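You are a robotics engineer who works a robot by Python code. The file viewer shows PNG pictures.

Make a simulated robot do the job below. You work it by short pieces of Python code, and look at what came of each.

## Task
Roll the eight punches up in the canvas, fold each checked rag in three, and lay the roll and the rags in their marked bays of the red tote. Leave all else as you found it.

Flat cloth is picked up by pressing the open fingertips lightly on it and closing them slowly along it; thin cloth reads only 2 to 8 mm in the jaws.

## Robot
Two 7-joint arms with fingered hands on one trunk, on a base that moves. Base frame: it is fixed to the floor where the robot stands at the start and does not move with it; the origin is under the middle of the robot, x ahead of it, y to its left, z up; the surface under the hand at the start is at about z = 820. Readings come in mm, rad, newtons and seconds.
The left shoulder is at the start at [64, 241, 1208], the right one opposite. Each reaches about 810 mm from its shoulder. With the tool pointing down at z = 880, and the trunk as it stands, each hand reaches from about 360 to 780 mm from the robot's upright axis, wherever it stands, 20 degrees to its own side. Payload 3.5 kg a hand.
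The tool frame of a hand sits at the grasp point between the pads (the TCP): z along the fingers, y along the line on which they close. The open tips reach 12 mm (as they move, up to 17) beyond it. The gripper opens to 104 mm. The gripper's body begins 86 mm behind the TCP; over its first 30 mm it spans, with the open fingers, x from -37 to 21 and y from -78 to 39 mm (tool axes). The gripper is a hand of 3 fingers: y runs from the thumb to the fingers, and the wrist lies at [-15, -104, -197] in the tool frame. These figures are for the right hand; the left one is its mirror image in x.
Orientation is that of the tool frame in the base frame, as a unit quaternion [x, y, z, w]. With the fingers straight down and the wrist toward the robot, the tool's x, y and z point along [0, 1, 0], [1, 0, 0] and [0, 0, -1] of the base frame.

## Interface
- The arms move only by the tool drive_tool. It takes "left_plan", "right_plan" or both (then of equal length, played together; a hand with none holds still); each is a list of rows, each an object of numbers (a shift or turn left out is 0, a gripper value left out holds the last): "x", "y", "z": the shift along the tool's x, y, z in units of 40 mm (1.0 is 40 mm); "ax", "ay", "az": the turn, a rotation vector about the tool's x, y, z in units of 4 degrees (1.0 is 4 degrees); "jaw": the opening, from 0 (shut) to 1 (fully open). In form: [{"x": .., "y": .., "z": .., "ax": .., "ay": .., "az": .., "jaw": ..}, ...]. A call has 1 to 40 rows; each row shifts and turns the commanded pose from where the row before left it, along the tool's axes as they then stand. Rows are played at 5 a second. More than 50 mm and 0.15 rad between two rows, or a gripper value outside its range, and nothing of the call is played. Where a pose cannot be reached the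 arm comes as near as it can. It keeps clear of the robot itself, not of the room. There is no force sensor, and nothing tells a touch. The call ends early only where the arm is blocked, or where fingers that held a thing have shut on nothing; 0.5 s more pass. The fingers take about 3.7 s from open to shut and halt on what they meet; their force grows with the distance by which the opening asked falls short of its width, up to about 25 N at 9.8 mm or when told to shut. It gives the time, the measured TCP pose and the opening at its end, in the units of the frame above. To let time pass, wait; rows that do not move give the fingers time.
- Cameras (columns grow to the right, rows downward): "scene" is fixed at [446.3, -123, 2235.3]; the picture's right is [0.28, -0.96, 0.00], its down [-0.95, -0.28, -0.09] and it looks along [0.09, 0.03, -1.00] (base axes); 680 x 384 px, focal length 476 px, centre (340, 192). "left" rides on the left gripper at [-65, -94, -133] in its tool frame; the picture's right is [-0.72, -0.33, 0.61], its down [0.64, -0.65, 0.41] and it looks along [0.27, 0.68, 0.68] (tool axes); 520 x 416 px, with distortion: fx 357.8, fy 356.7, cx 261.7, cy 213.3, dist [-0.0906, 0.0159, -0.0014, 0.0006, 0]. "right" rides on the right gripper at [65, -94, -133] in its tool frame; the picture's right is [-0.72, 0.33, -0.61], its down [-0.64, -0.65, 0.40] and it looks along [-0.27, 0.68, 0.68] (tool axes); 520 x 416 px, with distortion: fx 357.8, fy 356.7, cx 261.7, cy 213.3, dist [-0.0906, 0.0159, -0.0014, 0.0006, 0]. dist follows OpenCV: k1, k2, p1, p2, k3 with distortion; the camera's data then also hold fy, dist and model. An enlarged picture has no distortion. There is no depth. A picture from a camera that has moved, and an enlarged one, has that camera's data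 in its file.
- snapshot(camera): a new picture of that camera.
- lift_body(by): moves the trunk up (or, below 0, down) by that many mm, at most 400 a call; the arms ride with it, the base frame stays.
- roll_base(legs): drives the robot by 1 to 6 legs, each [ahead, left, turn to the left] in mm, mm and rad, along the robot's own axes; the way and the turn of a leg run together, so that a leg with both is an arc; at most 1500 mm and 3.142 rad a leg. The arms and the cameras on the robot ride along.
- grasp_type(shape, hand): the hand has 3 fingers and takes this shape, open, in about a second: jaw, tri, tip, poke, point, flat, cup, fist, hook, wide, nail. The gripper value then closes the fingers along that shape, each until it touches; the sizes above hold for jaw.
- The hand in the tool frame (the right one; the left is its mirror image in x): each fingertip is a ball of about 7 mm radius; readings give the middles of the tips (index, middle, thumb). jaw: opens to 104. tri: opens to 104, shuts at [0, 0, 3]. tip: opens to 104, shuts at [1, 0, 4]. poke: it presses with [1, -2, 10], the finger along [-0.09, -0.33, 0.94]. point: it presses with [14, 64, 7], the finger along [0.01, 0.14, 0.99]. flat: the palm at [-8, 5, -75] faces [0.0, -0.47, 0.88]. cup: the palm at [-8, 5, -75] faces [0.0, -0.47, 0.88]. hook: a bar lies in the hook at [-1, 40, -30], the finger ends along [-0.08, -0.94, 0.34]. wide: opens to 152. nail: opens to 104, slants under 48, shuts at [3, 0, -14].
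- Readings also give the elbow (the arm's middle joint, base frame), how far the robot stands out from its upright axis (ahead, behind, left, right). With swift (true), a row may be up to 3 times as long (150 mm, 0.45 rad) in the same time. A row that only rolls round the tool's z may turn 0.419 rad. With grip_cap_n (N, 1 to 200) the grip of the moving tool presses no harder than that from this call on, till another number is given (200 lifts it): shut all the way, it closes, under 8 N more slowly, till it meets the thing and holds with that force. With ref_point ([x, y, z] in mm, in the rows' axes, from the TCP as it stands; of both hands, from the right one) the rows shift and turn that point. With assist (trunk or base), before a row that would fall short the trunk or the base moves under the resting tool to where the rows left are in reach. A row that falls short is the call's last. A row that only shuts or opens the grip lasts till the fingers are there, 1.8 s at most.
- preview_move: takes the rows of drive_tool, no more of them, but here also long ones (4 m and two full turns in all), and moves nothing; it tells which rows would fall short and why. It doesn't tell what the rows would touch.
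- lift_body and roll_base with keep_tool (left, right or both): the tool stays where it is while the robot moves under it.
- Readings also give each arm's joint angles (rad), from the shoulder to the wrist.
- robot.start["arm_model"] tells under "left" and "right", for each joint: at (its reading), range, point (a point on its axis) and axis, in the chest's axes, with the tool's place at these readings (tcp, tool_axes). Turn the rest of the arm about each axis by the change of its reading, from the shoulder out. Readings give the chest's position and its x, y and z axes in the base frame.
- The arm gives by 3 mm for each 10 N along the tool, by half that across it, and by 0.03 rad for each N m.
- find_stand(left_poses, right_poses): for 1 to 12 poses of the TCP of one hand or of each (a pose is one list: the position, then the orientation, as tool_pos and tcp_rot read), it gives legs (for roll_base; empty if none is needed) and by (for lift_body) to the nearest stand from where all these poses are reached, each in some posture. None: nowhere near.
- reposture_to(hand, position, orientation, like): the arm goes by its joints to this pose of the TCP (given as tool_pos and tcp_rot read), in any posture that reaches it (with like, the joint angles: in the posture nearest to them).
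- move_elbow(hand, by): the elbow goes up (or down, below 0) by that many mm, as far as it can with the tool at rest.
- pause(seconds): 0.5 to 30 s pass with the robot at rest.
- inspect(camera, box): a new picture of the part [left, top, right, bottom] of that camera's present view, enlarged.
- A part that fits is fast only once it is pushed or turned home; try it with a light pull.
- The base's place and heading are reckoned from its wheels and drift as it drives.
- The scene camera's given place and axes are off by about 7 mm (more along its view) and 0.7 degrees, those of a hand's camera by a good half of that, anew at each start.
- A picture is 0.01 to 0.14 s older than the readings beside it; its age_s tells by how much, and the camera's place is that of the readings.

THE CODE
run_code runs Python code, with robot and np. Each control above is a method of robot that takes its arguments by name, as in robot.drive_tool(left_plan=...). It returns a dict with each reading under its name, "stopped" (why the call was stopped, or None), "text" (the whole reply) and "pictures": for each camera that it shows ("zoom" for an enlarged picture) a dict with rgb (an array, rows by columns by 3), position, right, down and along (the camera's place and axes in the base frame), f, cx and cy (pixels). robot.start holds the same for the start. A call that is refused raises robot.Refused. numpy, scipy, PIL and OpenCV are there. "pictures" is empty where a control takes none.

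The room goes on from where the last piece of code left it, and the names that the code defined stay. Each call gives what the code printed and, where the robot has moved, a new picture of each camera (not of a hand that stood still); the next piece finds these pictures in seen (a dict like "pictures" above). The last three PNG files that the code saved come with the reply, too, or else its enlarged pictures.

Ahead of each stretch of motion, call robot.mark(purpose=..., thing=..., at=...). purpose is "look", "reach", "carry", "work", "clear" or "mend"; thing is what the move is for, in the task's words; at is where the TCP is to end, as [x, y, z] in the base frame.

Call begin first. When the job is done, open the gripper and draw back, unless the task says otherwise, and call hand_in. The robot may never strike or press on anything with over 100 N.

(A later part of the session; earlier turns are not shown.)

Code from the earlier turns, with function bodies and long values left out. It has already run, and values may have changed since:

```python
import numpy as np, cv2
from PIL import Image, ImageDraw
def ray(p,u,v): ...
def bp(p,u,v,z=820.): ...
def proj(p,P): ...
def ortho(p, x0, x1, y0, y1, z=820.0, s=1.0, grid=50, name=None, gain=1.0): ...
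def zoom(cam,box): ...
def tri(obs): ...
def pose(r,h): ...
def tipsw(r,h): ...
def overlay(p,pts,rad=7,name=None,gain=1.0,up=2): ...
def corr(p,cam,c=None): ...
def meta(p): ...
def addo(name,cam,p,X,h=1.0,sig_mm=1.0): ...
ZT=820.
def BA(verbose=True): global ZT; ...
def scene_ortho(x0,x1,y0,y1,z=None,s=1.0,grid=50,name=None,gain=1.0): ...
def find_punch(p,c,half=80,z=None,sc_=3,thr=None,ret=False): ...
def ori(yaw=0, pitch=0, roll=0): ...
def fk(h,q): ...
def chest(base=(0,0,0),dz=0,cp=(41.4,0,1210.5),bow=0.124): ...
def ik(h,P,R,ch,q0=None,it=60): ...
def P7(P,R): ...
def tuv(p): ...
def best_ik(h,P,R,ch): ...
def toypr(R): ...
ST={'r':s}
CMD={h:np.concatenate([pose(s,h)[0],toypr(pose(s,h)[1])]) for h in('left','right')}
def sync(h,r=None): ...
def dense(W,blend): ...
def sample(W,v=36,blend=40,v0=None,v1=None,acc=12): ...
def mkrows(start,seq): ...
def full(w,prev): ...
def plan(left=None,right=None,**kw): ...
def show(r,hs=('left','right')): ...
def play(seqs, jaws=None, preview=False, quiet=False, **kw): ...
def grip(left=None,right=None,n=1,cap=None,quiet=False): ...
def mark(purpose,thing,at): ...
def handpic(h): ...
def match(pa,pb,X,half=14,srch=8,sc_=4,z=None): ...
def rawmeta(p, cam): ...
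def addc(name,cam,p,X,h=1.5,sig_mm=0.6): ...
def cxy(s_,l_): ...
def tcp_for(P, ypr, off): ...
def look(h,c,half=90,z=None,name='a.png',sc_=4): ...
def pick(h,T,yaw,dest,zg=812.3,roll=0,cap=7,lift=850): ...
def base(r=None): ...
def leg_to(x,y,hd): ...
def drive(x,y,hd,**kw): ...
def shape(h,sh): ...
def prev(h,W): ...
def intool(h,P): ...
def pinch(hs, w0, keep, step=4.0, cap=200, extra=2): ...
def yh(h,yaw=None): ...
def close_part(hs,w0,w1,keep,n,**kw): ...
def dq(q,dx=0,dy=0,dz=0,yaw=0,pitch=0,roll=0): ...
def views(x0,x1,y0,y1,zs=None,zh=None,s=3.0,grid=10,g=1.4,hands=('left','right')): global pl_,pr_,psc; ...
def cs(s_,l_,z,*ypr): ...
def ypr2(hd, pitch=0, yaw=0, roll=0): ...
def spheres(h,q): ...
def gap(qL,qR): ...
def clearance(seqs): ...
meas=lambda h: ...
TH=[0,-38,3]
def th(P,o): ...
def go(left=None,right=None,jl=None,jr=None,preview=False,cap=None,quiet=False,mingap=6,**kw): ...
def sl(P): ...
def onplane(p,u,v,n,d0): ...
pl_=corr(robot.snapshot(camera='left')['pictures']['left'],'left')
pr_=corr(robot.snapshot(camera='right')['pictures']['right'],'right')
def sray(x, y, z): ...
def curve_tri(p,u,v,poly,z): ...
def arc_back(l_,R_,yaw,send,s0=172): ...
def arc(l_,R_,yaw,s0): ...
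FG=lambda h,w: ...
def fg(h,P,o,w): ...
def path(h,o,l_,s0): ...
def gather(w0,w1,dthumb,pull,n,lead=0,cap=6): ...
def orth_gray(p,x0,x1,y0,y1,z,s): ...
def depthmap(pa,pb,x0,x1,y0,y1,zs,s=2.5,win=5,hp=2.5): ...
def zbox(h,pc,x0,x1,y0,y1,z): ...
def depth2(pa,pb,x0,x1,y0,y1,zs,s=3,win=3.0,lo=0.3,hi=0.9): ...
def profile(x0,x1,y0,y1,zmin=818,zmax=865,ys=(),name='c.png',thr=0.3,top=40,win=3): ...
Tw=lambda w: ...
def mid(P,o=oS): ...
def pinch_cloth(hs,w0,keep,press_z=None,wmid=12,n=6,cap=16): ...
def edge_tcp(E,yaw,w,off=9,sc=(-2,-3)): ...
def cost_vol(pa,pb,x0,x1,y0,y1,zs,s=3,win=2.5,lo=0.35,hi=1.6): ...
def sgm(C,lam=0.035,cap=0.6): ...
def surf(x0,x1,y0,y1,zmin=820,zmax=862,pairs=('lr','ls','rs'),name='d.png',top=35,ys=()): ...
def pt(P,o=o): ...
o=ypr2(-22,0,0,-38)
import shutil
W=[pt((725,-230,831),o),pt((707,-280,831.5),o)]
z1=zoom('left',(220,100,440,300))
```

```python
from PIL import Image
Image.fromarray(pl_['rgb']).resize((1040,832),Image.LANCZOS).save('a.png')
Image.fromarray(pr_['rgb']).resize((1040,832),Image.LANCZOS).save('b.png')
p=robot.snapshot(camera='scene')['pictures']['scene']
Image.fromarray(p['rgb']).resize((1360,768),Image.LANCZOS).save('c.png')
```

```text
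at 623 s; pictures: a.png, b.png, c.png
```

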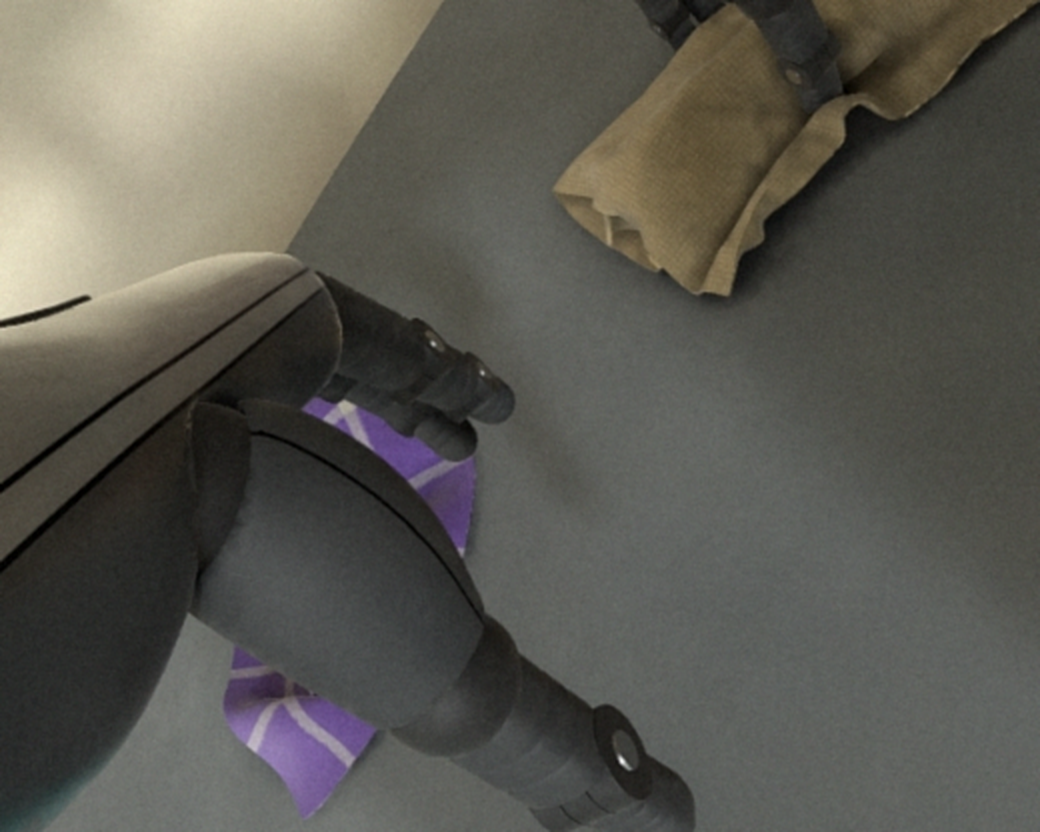

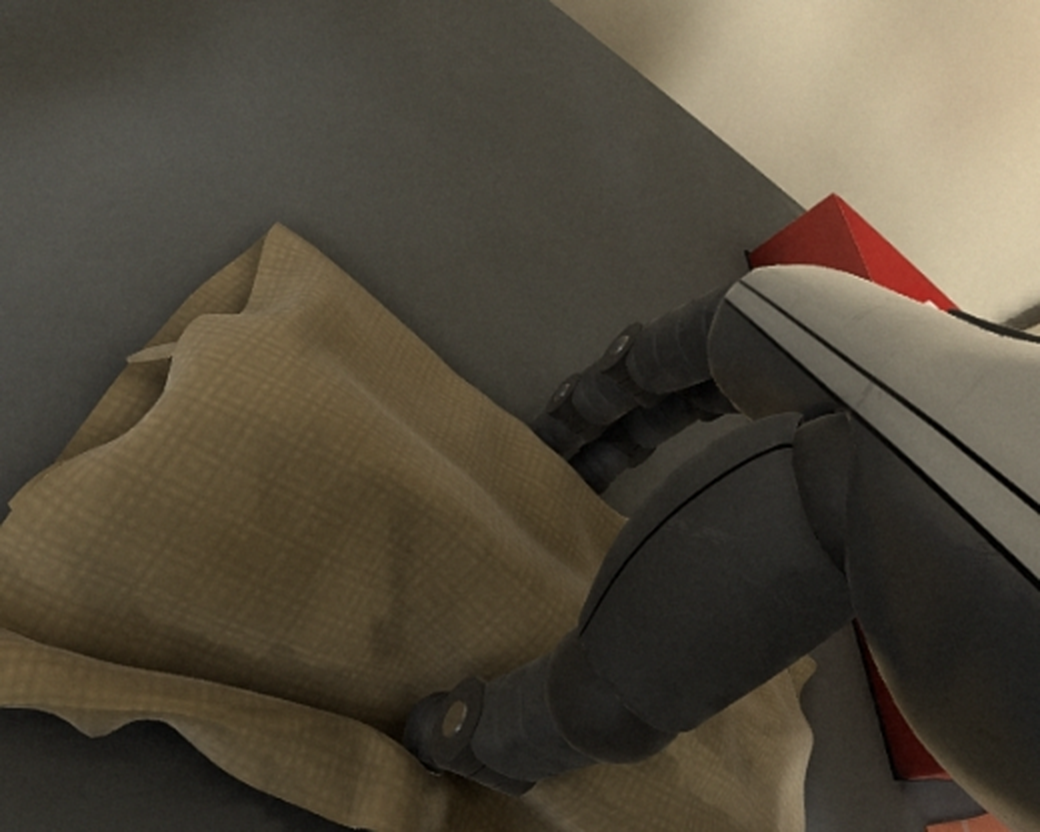

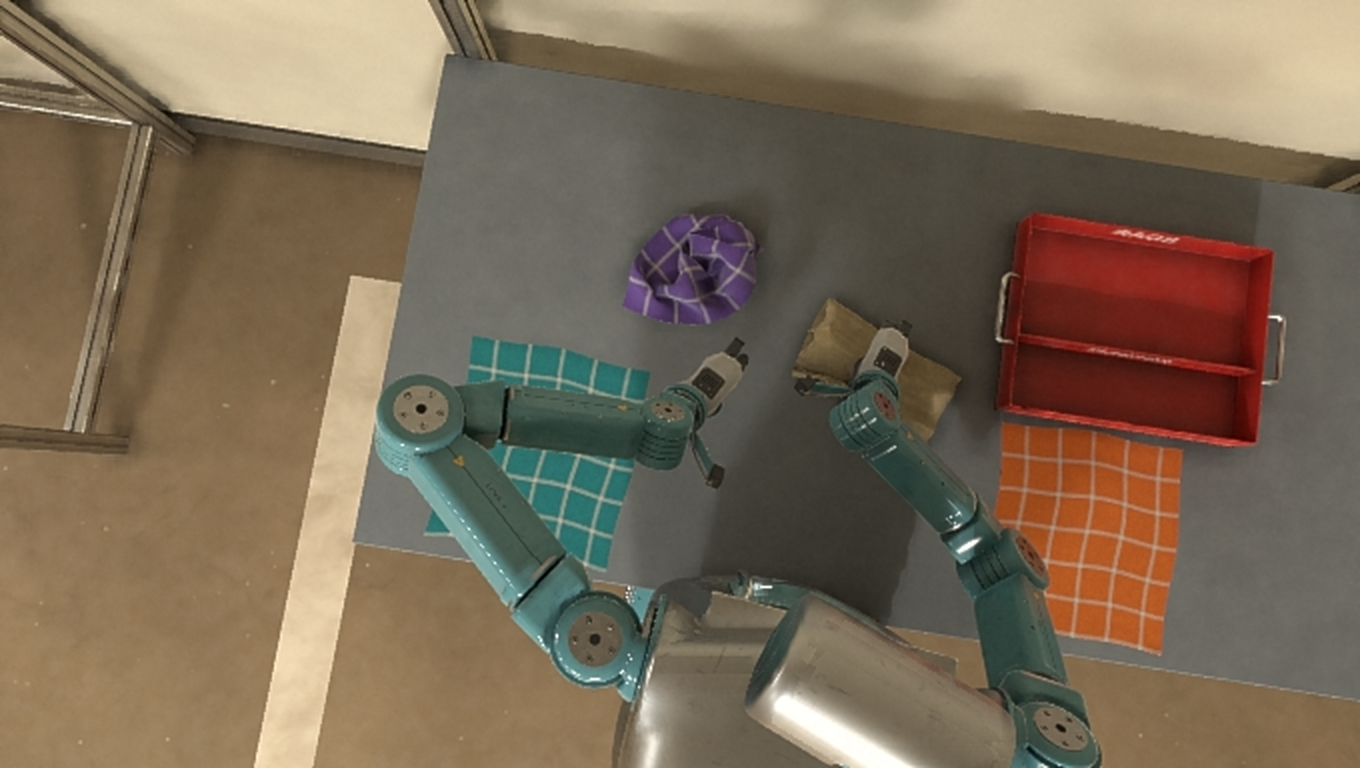

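```python
mark('work','canvas roll',(700,-310,834))
go(right=[[712,-345,834,-14,3,0],[700,-310,834,3,3,0]],v=45)
views(600,900,-520,-120,zs=835,zh=835,s=2.2,grid=20)
```

```text
R t 624.3 pos [ 700.5 -310.4  834.6] ypr [ 3.2  3.1 -0.2] err [ 0.5 -0.4  0.6] w 74.0 el [472.0, -580.0, 971.0] q [0.74, 0.13, -1.09, 1.7, -0.0, -1.53, 1.06]
[ 491.2 -167.9 1032.9] [ 592.3 -248.6  966.3]
at 625 s; pictures: scene, right, c.png, a.png, b.png
```

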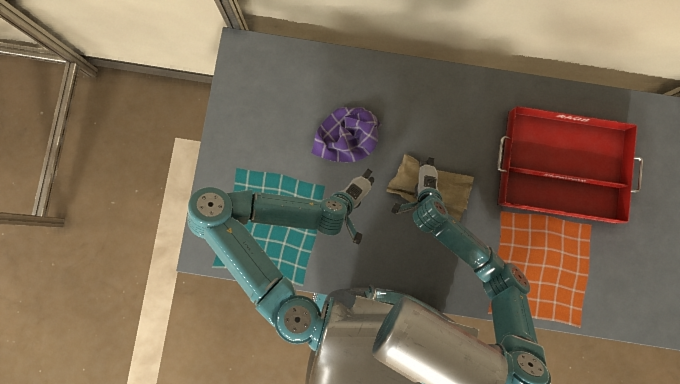

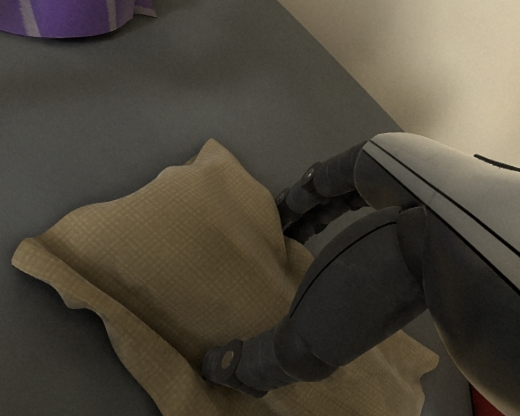

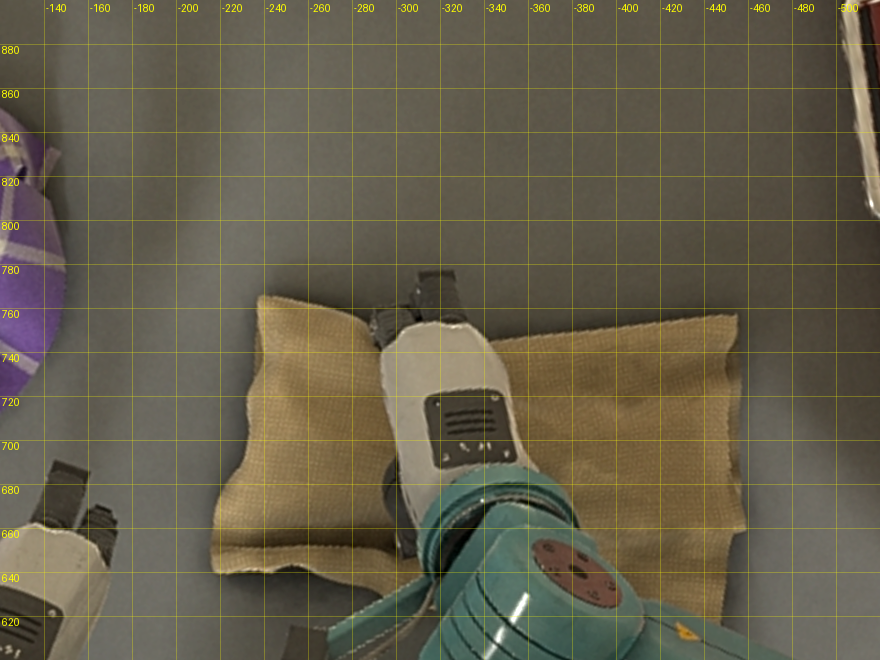

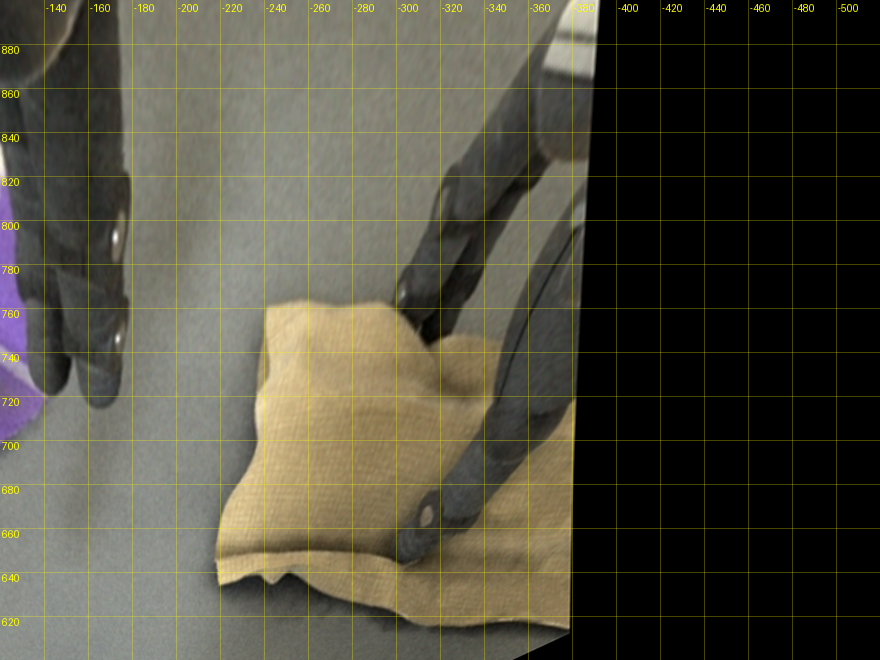

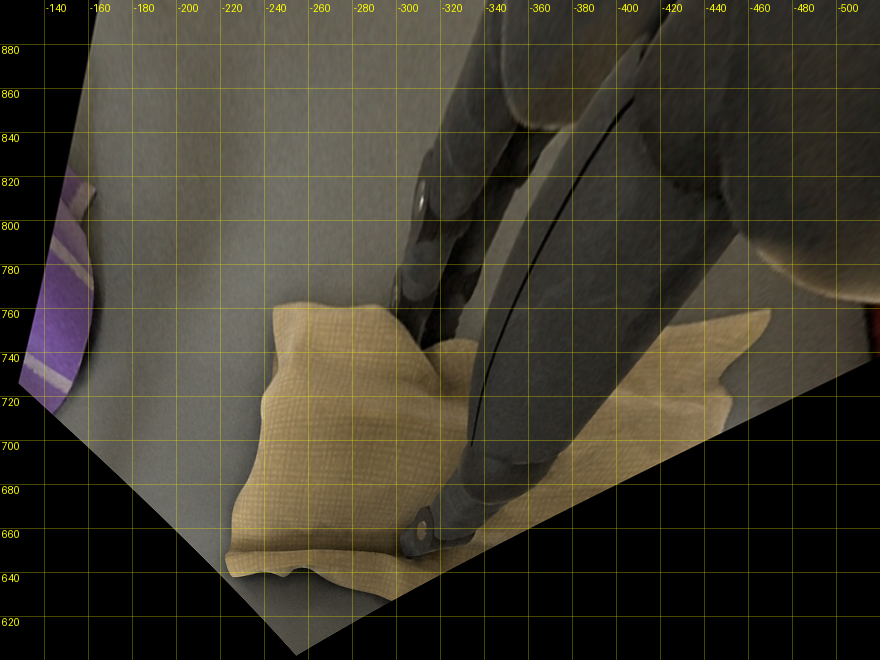

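```python
mark('clear','canvas roll',(680,-330,880))
close_part(['right'],80,104,{'right':0.3},4,quiet=True)
print(CMD['right'])
go(right=[dq(CMD['right'],-3,0,12),[680,-330,880,3,0,0]],v=70)
views(580,880,-520,-120,zs=835,zh=835,s=2.2,grid=20)
```

```text
[[6.3, 58.0, 3.7], [-11.2, 59.5, 4.2], [-0.2, -59.2, 1.2]]
[ 696.4 -310.2  834.     3.     3.     0. ]
R t 637.1 pos [ 680.6 -330.4  880.8] ypr [ 3.1 -0.2  0.3] err [ 0.6 -0.4  0.8] w 95.0 el [477.0, -592.0, 976.0] q [0.76, 0.17, -1.01, 1.89, 0.1, -1.72, 1.01]
[ 491.2 -167.8 1032.8] [ 579.5 -269.  1018. ]
at 637 s; pictures: scene, right, c.png, a.png, b.png
```

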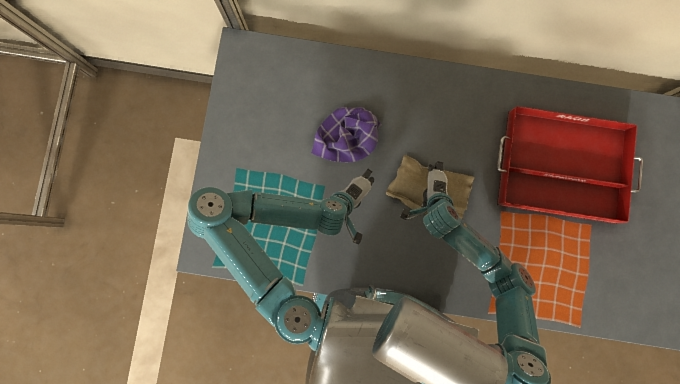

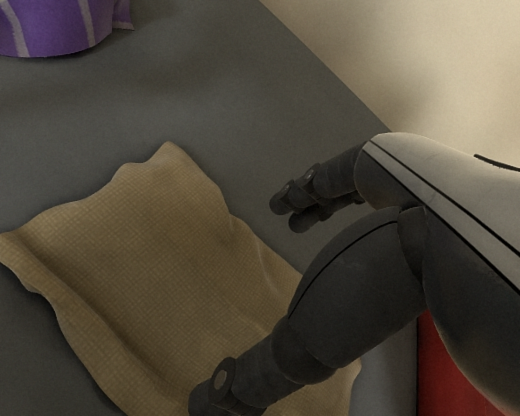

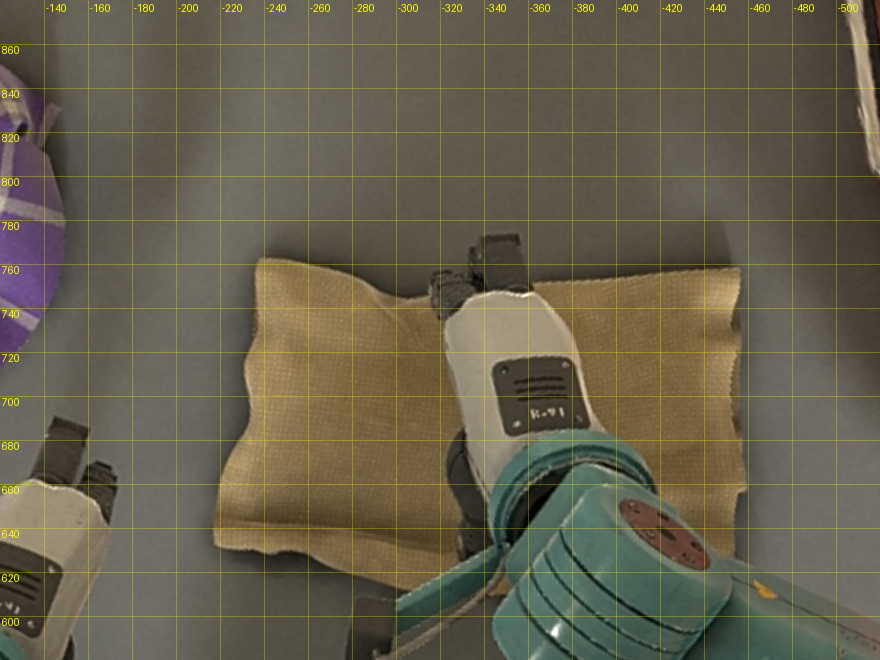

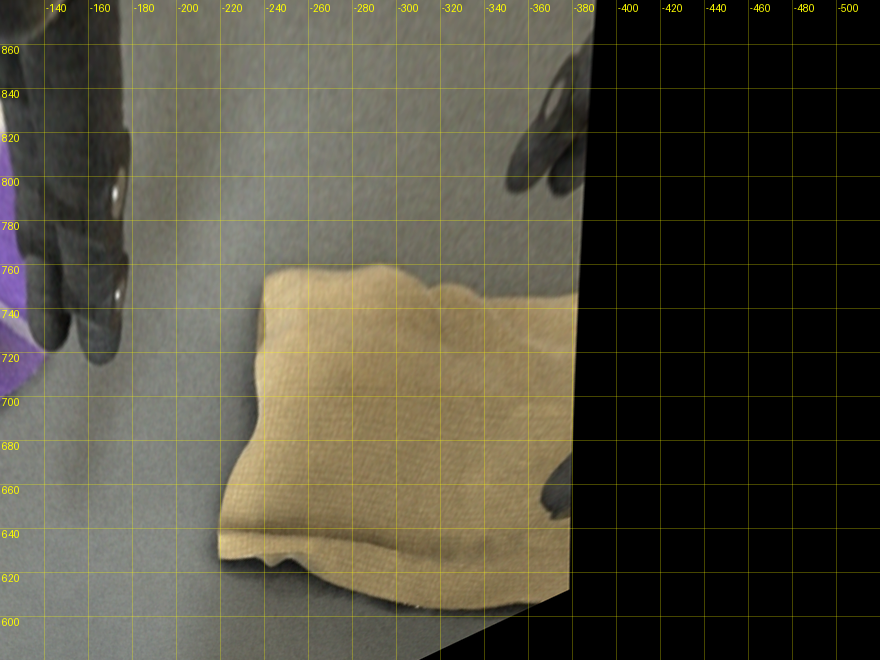

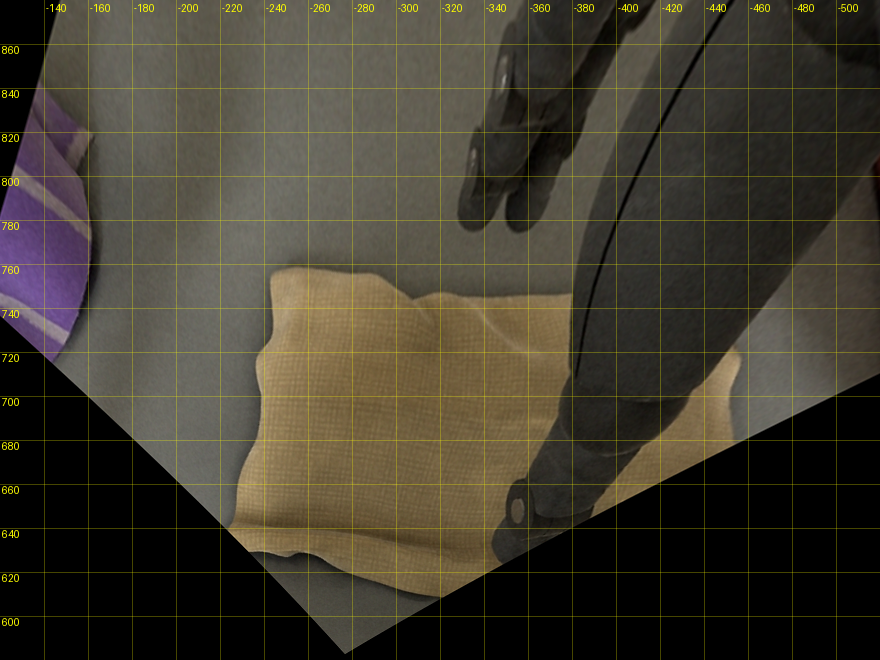

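```python
def zview(cam,P,half=110,name='a.png',g=1.5,size=900):
    p=corr(robot.snapshot(camera=cam)['pictures'][cam],cam)
    uv=proj(p,[P])[0]; W,H=(680,384) if cam=='scene' else (520,416)
    b=[max(0,uv[0]-half),max(0,uv[1]-half*0.8),min(W,uv[0]+half),min(H,uv[1]+half*0.8)]
    z=corr(zoom(cam,b),cam); im=Image.fromarray(np.clip(z['rgb']*g,0,255).astype('uint8'))
    s=size/im.size[0]; im.resize((size,int(im.size[1]*s)),Image.LANCZOS).save(name); print(cam,b,z['rgb'].shape,s); return z
za=zview('left',[700,-310,835],130,'a.png'); zb=zview('right',[700,-310,835],190,'b.png')
```

```text
left [np.float64(233.8488412031569), 0, np.float64(493.8488412031569), np.float64(170.95488898106)] (417, 520, 3) 1.7307692307692308
right [np.float64(12.33559189392588), np.float64(107.82196424726573), np.float64(392.3355918939259), np.float64(411.8219642472657)] (417, 520, 3) 1.7307692307692308
at 640 s; pictures: a.png, b.png
```

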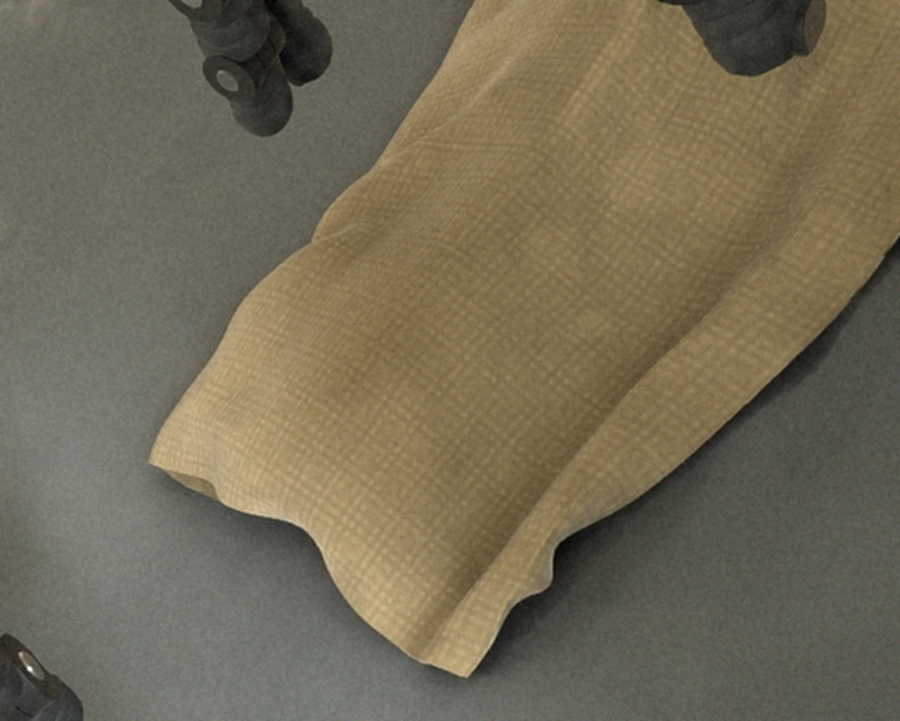

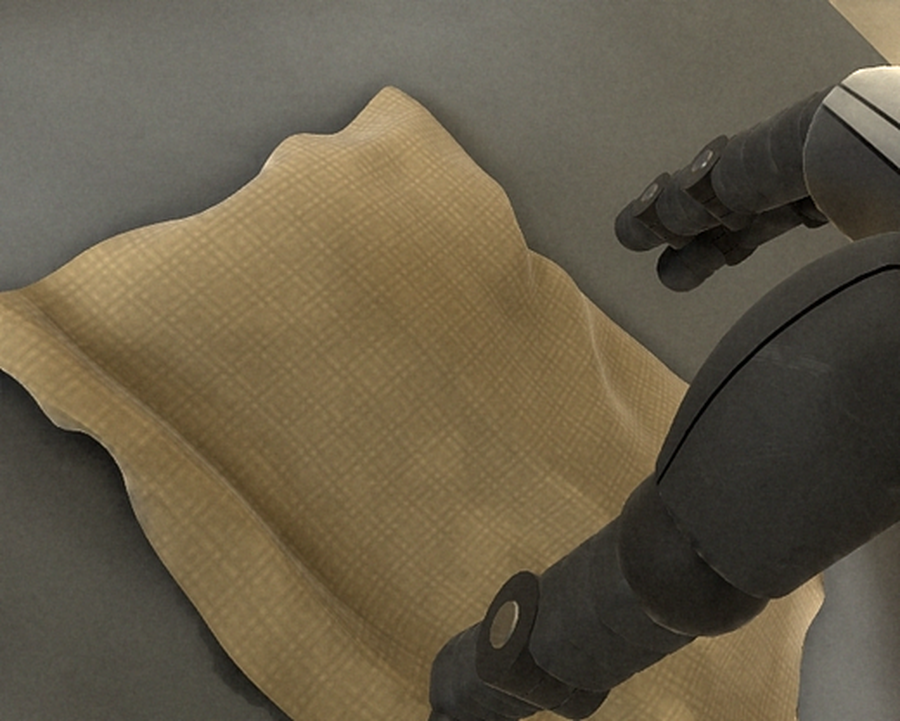

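```python
Z=surf(590,780,-390,-210,zmin=820,zmax=866,pairs=('lr',),top=42,ys=(-250,-280,-300,-320,-340))
print(TH)
```

```text
[0.36]
-250 596:40 604:39 612:38 620:39 628:6 636:3 644:6 652:4 660:3 668:34 676:1 684:32 692:16 700:8 708:11 716:11 724:18 732:25 740:16 748:18 756:14 764:11 772:7
-280 596:36 604:45 612:44 620:2 628:1 636:8 644:7 652:4 660:8 668:20 676:2 684:43 692:11 700:1 708:5 716:21 724:20 732:21 740:25 748:20 756:18 764:13 772:15
-300 596:41 604:18 612:1 620:1 628:2 636:8 644:8 652:6 660:3 668:1 676:8 684:29 692:11 700:4 708:4 716:8 724:9 732:28 740:27 748:7 756:27 764:10 772:17
-320 596:7 604:5 612:2 620:-0 628:1 636:5 644:3 652:-0 660:2 668:10 676:4 684:10 692:3 700:21 708:15 716:25 724:22 732:23 740:23 748:20 756:41 764:44 772:13
-340 596:8 604:2 612:-0 620:-0 628:8 636:-0 644:4 652:-0 660:6 668:9 676:3 684:7 692:-0 700:30 708:14 716:4 724:19 732:11 740:12 748:13 756:45 764:30 772:35
[0, -38, 3]
at 642 s; pictures: d.png
```

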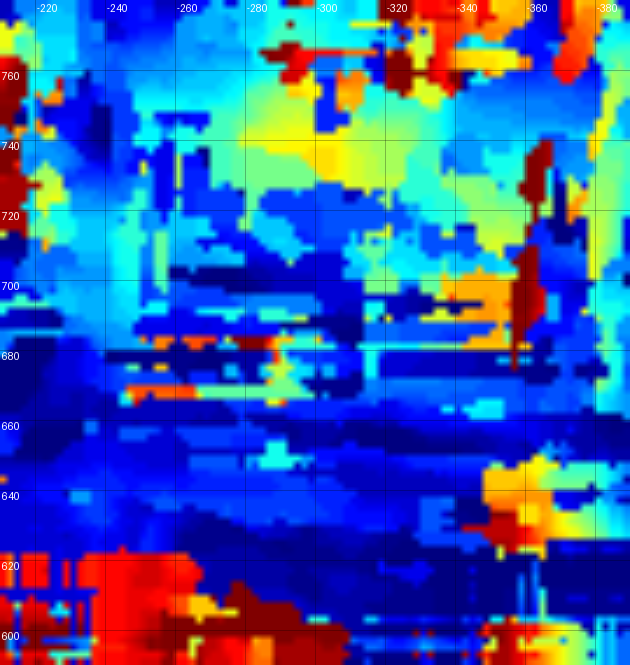

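```python
oT=(3,-14,0)
P=[670,-336,853]
q1=fg('right',[668,-336,872],oT,80); q2=fg('right',[670,-336,848],oT,80)
print(np.round(q1),np.round(q2))
mark('reach','canvas roll',q2)
go(right=[q1,q2],jr=80,v=30,cap=16)
print(tipsw(ST['r'],'right'), ST['r']['right_fingertips'])
views(580,880,-520,-120,zs=835,zh=835,s=2.2,grid=20,hands=())
```

```text
[ 623. -336.  887.    3.  -14.    0.] [ 625. -336.  863.    3.  -14.    0.]
R t 643.3 pos [ 625.6 -335.8  863.2] ypr [  3.1 -14.    0.1] err [0.4 0.  0.4] w 80.8 el [493.0, -608.0, 994.0] q [0.84, 0.22, -1.12, 1.91, 0.41, -1.82, 1.17]
[[ 669.1 -327.6  847.4]
 [ 671.  -344.   848. ]
 [ 579.5 -338.3  871.9]] [[5.8, 46.4, 4.7], [-10.7, 47.2, 3.9], [0.0, -46.9, 2.7]]
[ 491.1 -167.8 1032.8] [ 560.5 -272.6 1020.2]
at 644 s; pictures: scene, right, c.png
```

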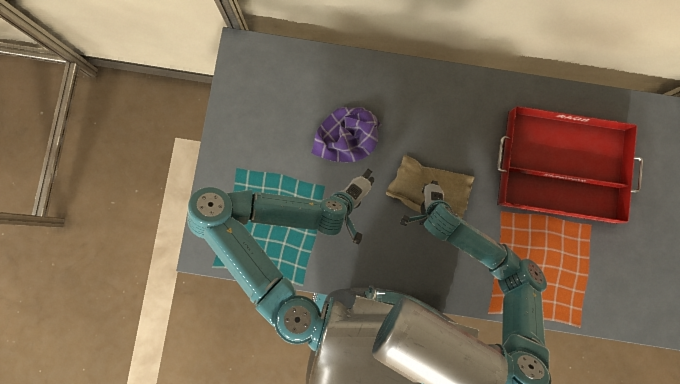

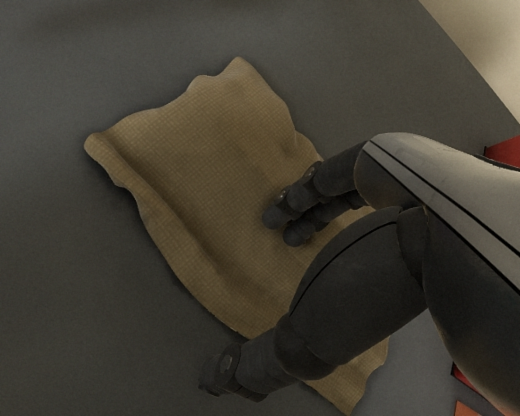

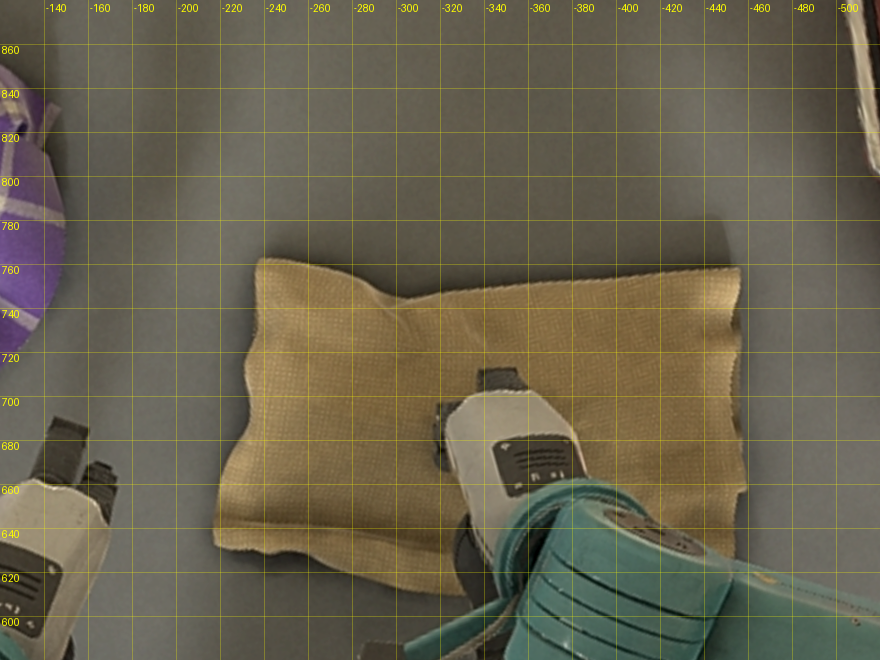

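```python
mark('work','canvas roll',[725,-331,860])
def err(h): return np.array(ST['r'][h+'_tool_pos'])-CMD[h][:3]
for k in range(4):
    play({'right':np.array([dq(CMD['right'],0,0,-3)])},quiet=True)
    T=tipsw(ST['r'],'right'); print(np.round(err('right'),1),T[:2],ST['r']['right_fingertips'])
    if err('right')[2]>1.6: break
views(580,880,-520,-120,zs=835,zh=835,s=2.2,grid=20,hands=('right',))
```

```text
[ 0.2 -0.3  0.4] [[ 668.9 -328.   844.3]
 [ 670.7 -344.4  844.9]] [[5.8, 46.4, 4.7], [-10.7, 47.2, 3.9], [0.0, -46.9, 2.7]]
[ 0.1 -0.2  0.9] [[ 668.8 -327.8  841.9]
 [ 670.7 -344.2  842.5]] [[5.8, 46.4, 4.7], [-10.7, 47.2, 3.9], [0.0, -46.9, 2.7]]
[0.3 0.  2.9] [[ 669.6 -327.   841.9]
 [ 669.2 -345.4  841.7]] [[6.4, 46.7, 3.8], [-12.0, 45.4, 4.3], [0.0, -46.9, 2.7]]
[ 490.8 -167.9 1032.8] [ 559.1 -272.2 1013. ]
at 645 s; pictures: scene, right, c.png, b.png
```

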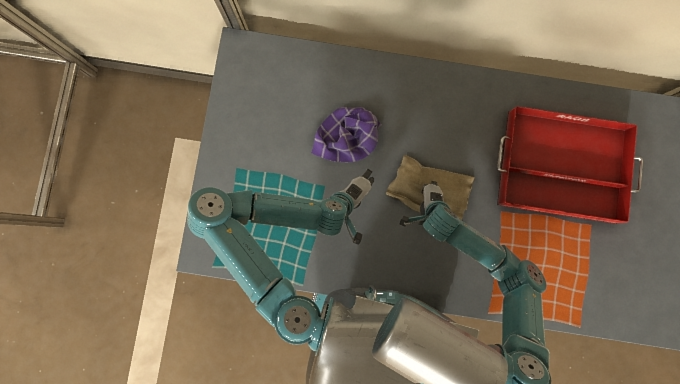

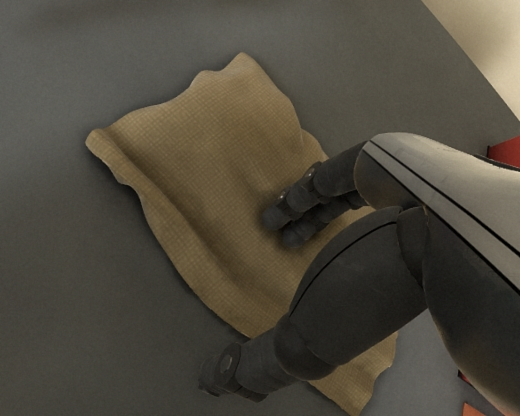

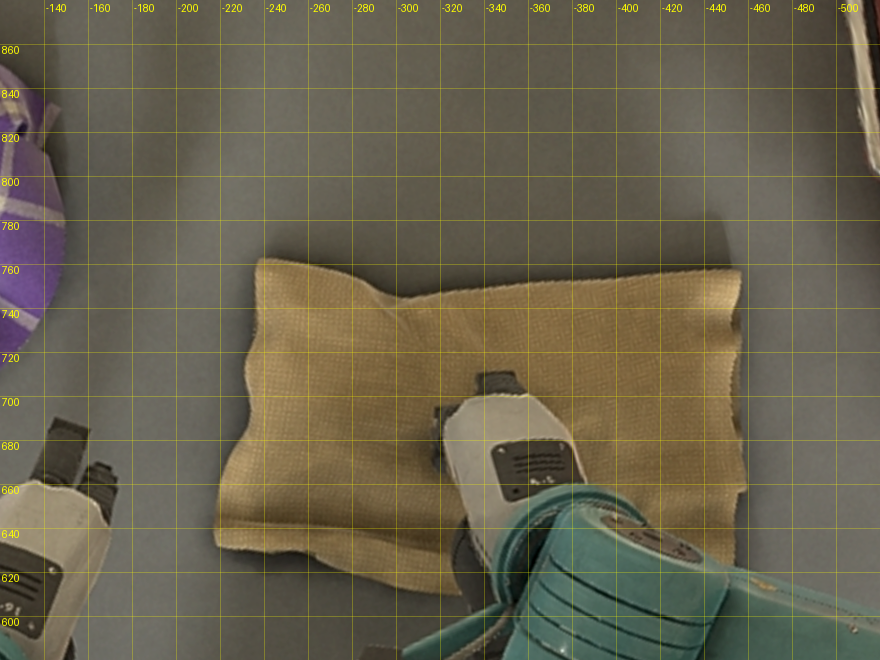

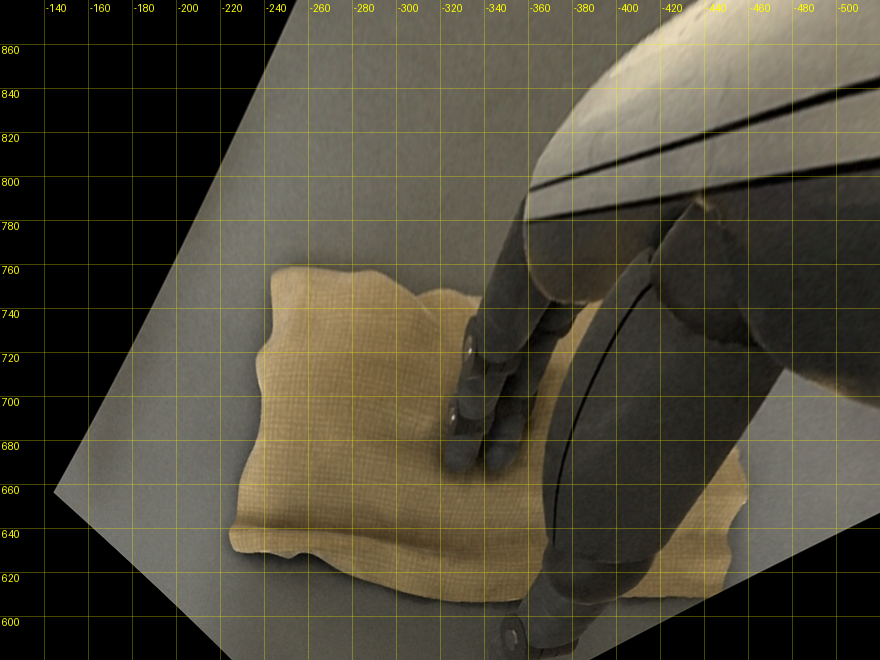

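```python
def tread(d,n,dz=0,hs=('right',),hd=3):
    u=np.array([np.cos(np.radians(hd)),np.sin(np.radians(hd))])
    play({h:np.array([dq(CMD[h],*(u*d*k/n),dz*k/n) for k in range(1,n+1)]) for h in hs},quiet=True)
    for h in hs: print(np.round(err(h),1),tipsw(ST['r'],h)[:2].tolist(),ST['r'][h+'_fingertips'])
tread(30,7,0.5)
views(580,880,-520,-120,zs=835,zh=835,s=2.2,grid=20)
```

```text
[-0.6  0.2  1.6] [[698.5129546283299, -325.2847224900221, 841.0191160441778], [699.9482329375446, -342.4312915166017, 840.5446196881977]] [[6.4, 46.7, 3.8], [-10.8, 47.3, 4.1], [0.0, -46.9, 2.7]]
[ 490.6 -167.9 1033. ] [ 588.8 -270.3 1012.9]
at 650 s; pictures: scene, right, c.png, a.png, b.png
```

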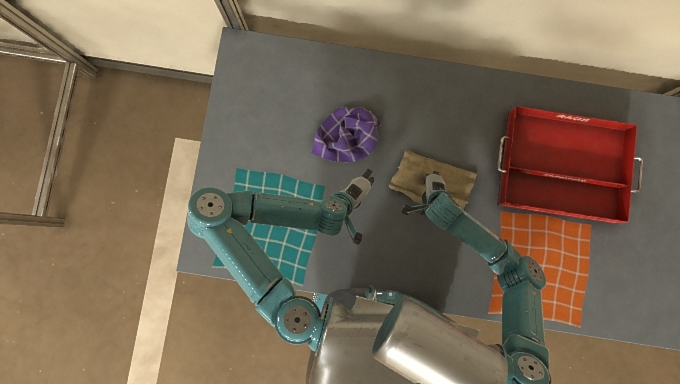

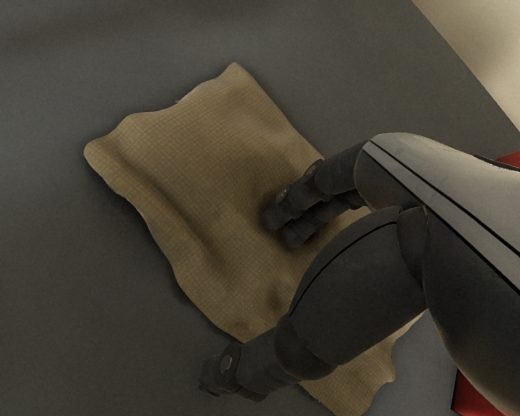

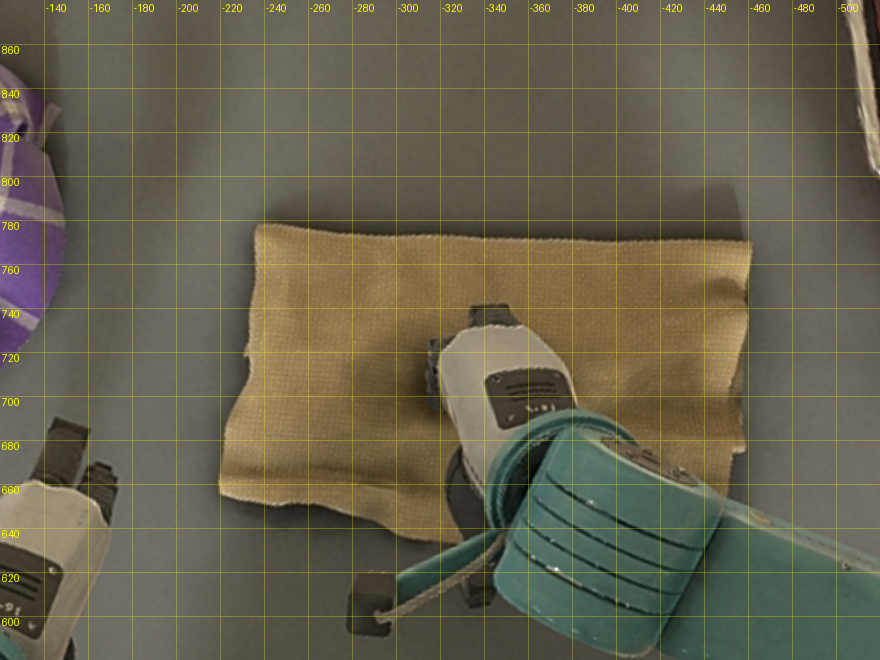

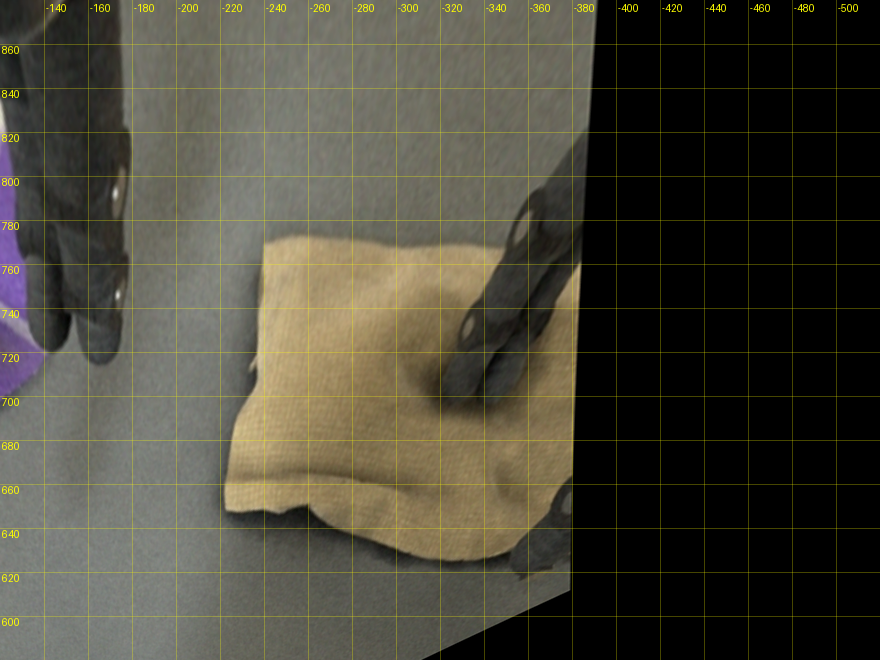

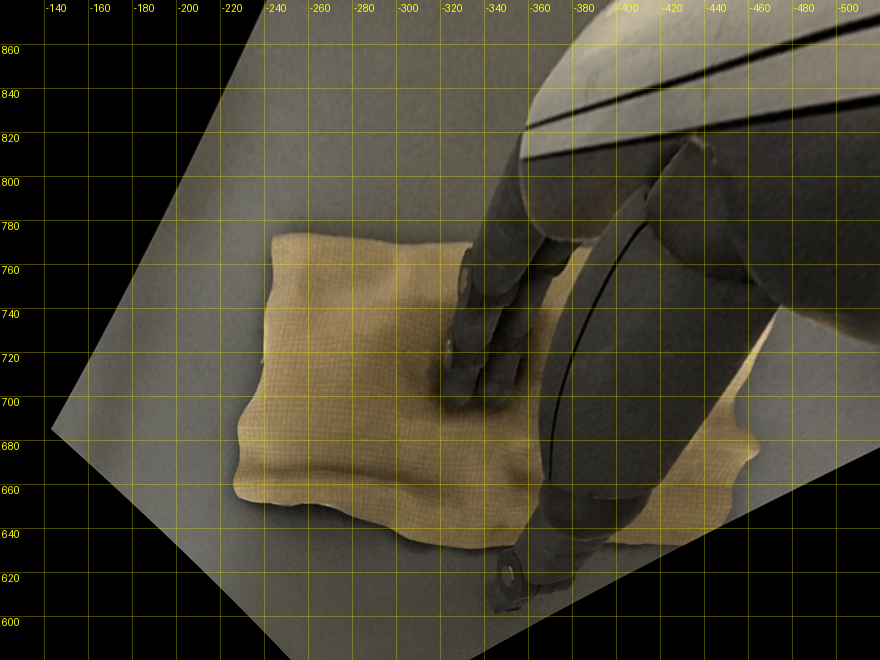

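```python
tread(40,9,-0.8)
views(600,900,-520,-120,zs=835,zh=835,s=2.2,grid=20)
```

```text
[-1.3  0.1  2.9] [[737.8377384889213, -323.91169921139135, 841.4280489255194], [739.2951629135048, -340.4571877720181, 841.1984354746993]] [[5.8, 46.7, 4.0], [-10.8, 47.3, 4.1], [0.0, -46.9, 2.7]]
[ 490.6 -167.9 1033. ] [ 627.9 -268.2 1012.9]
at 654 s; pictures: scene, right, c.png, a.png, b.png
```

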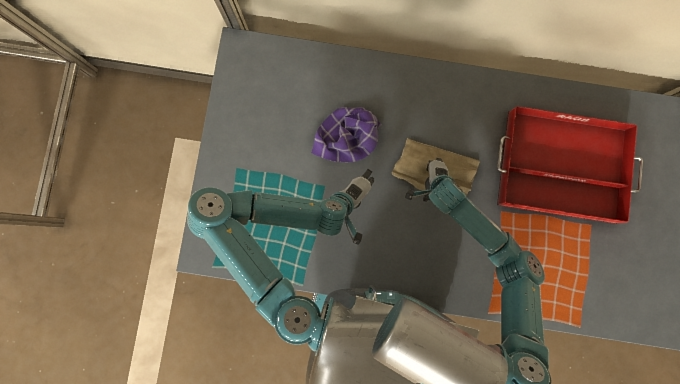

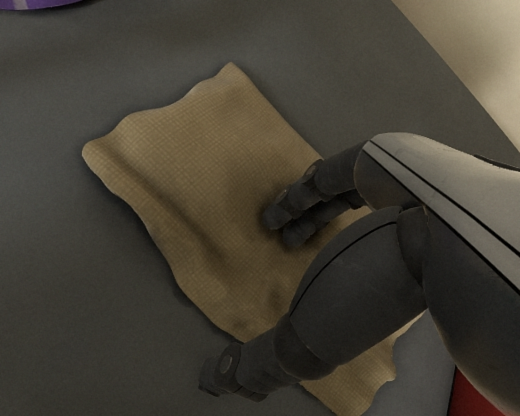

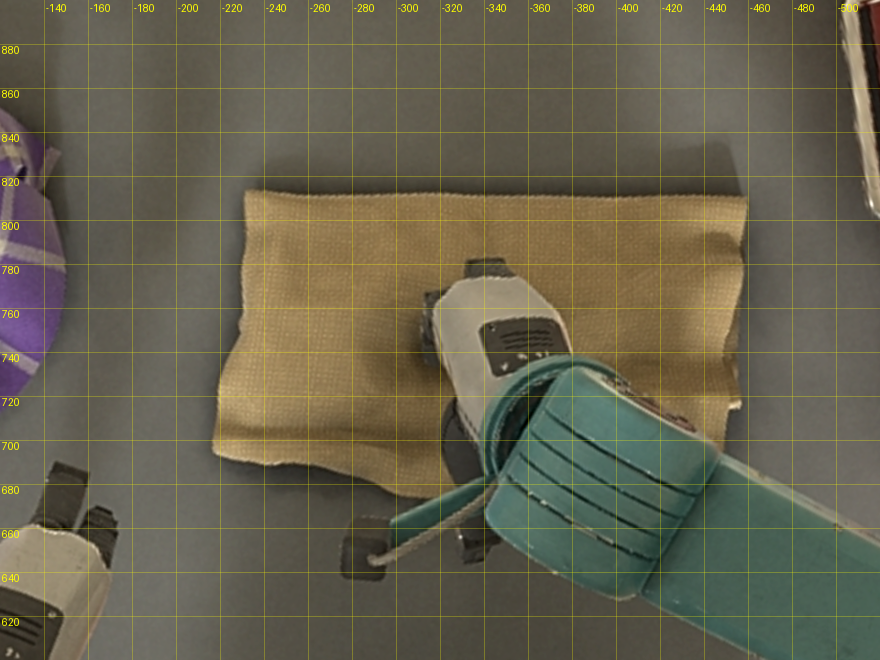

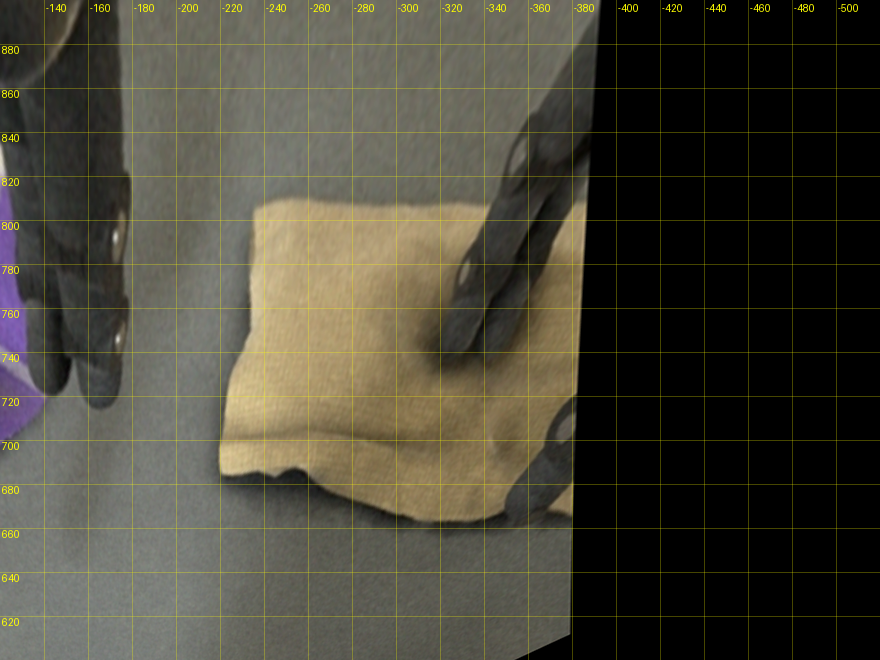

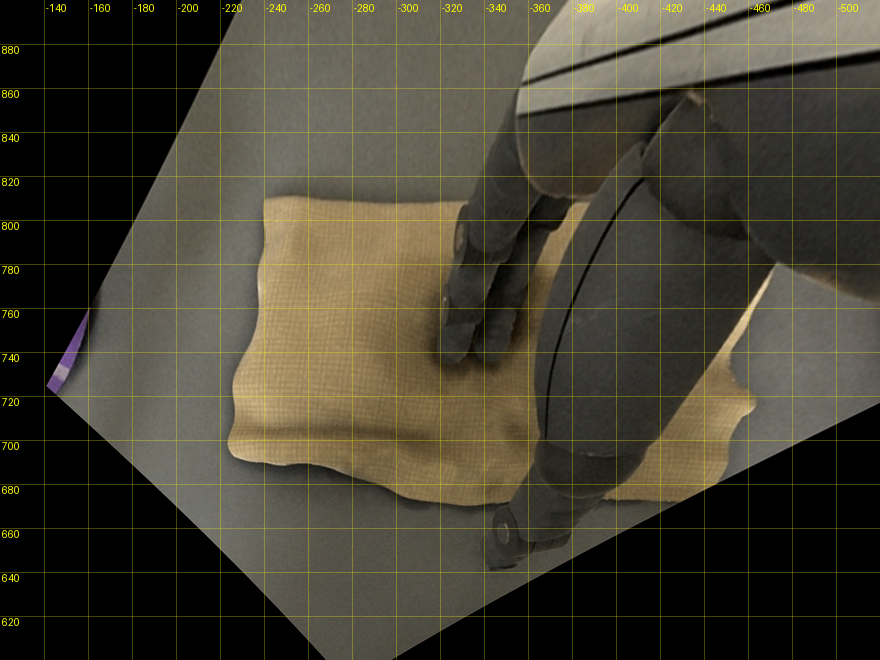

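```python
I,ps=scene_ortho(650,910,-200,80,z=830,s=3.4,grid=20,name='c.png',gain=1.35)
ortho(ps,650,910,-200,80,z=830,s=3.4,grid=1000,name='d.png',gain=1.6)
print(base(),tuv(base()))
```

```text
[ 214.6 -330.6    0.9] [-111.1 -115.9]
at 656 s; pictures: c.png, d.png
```

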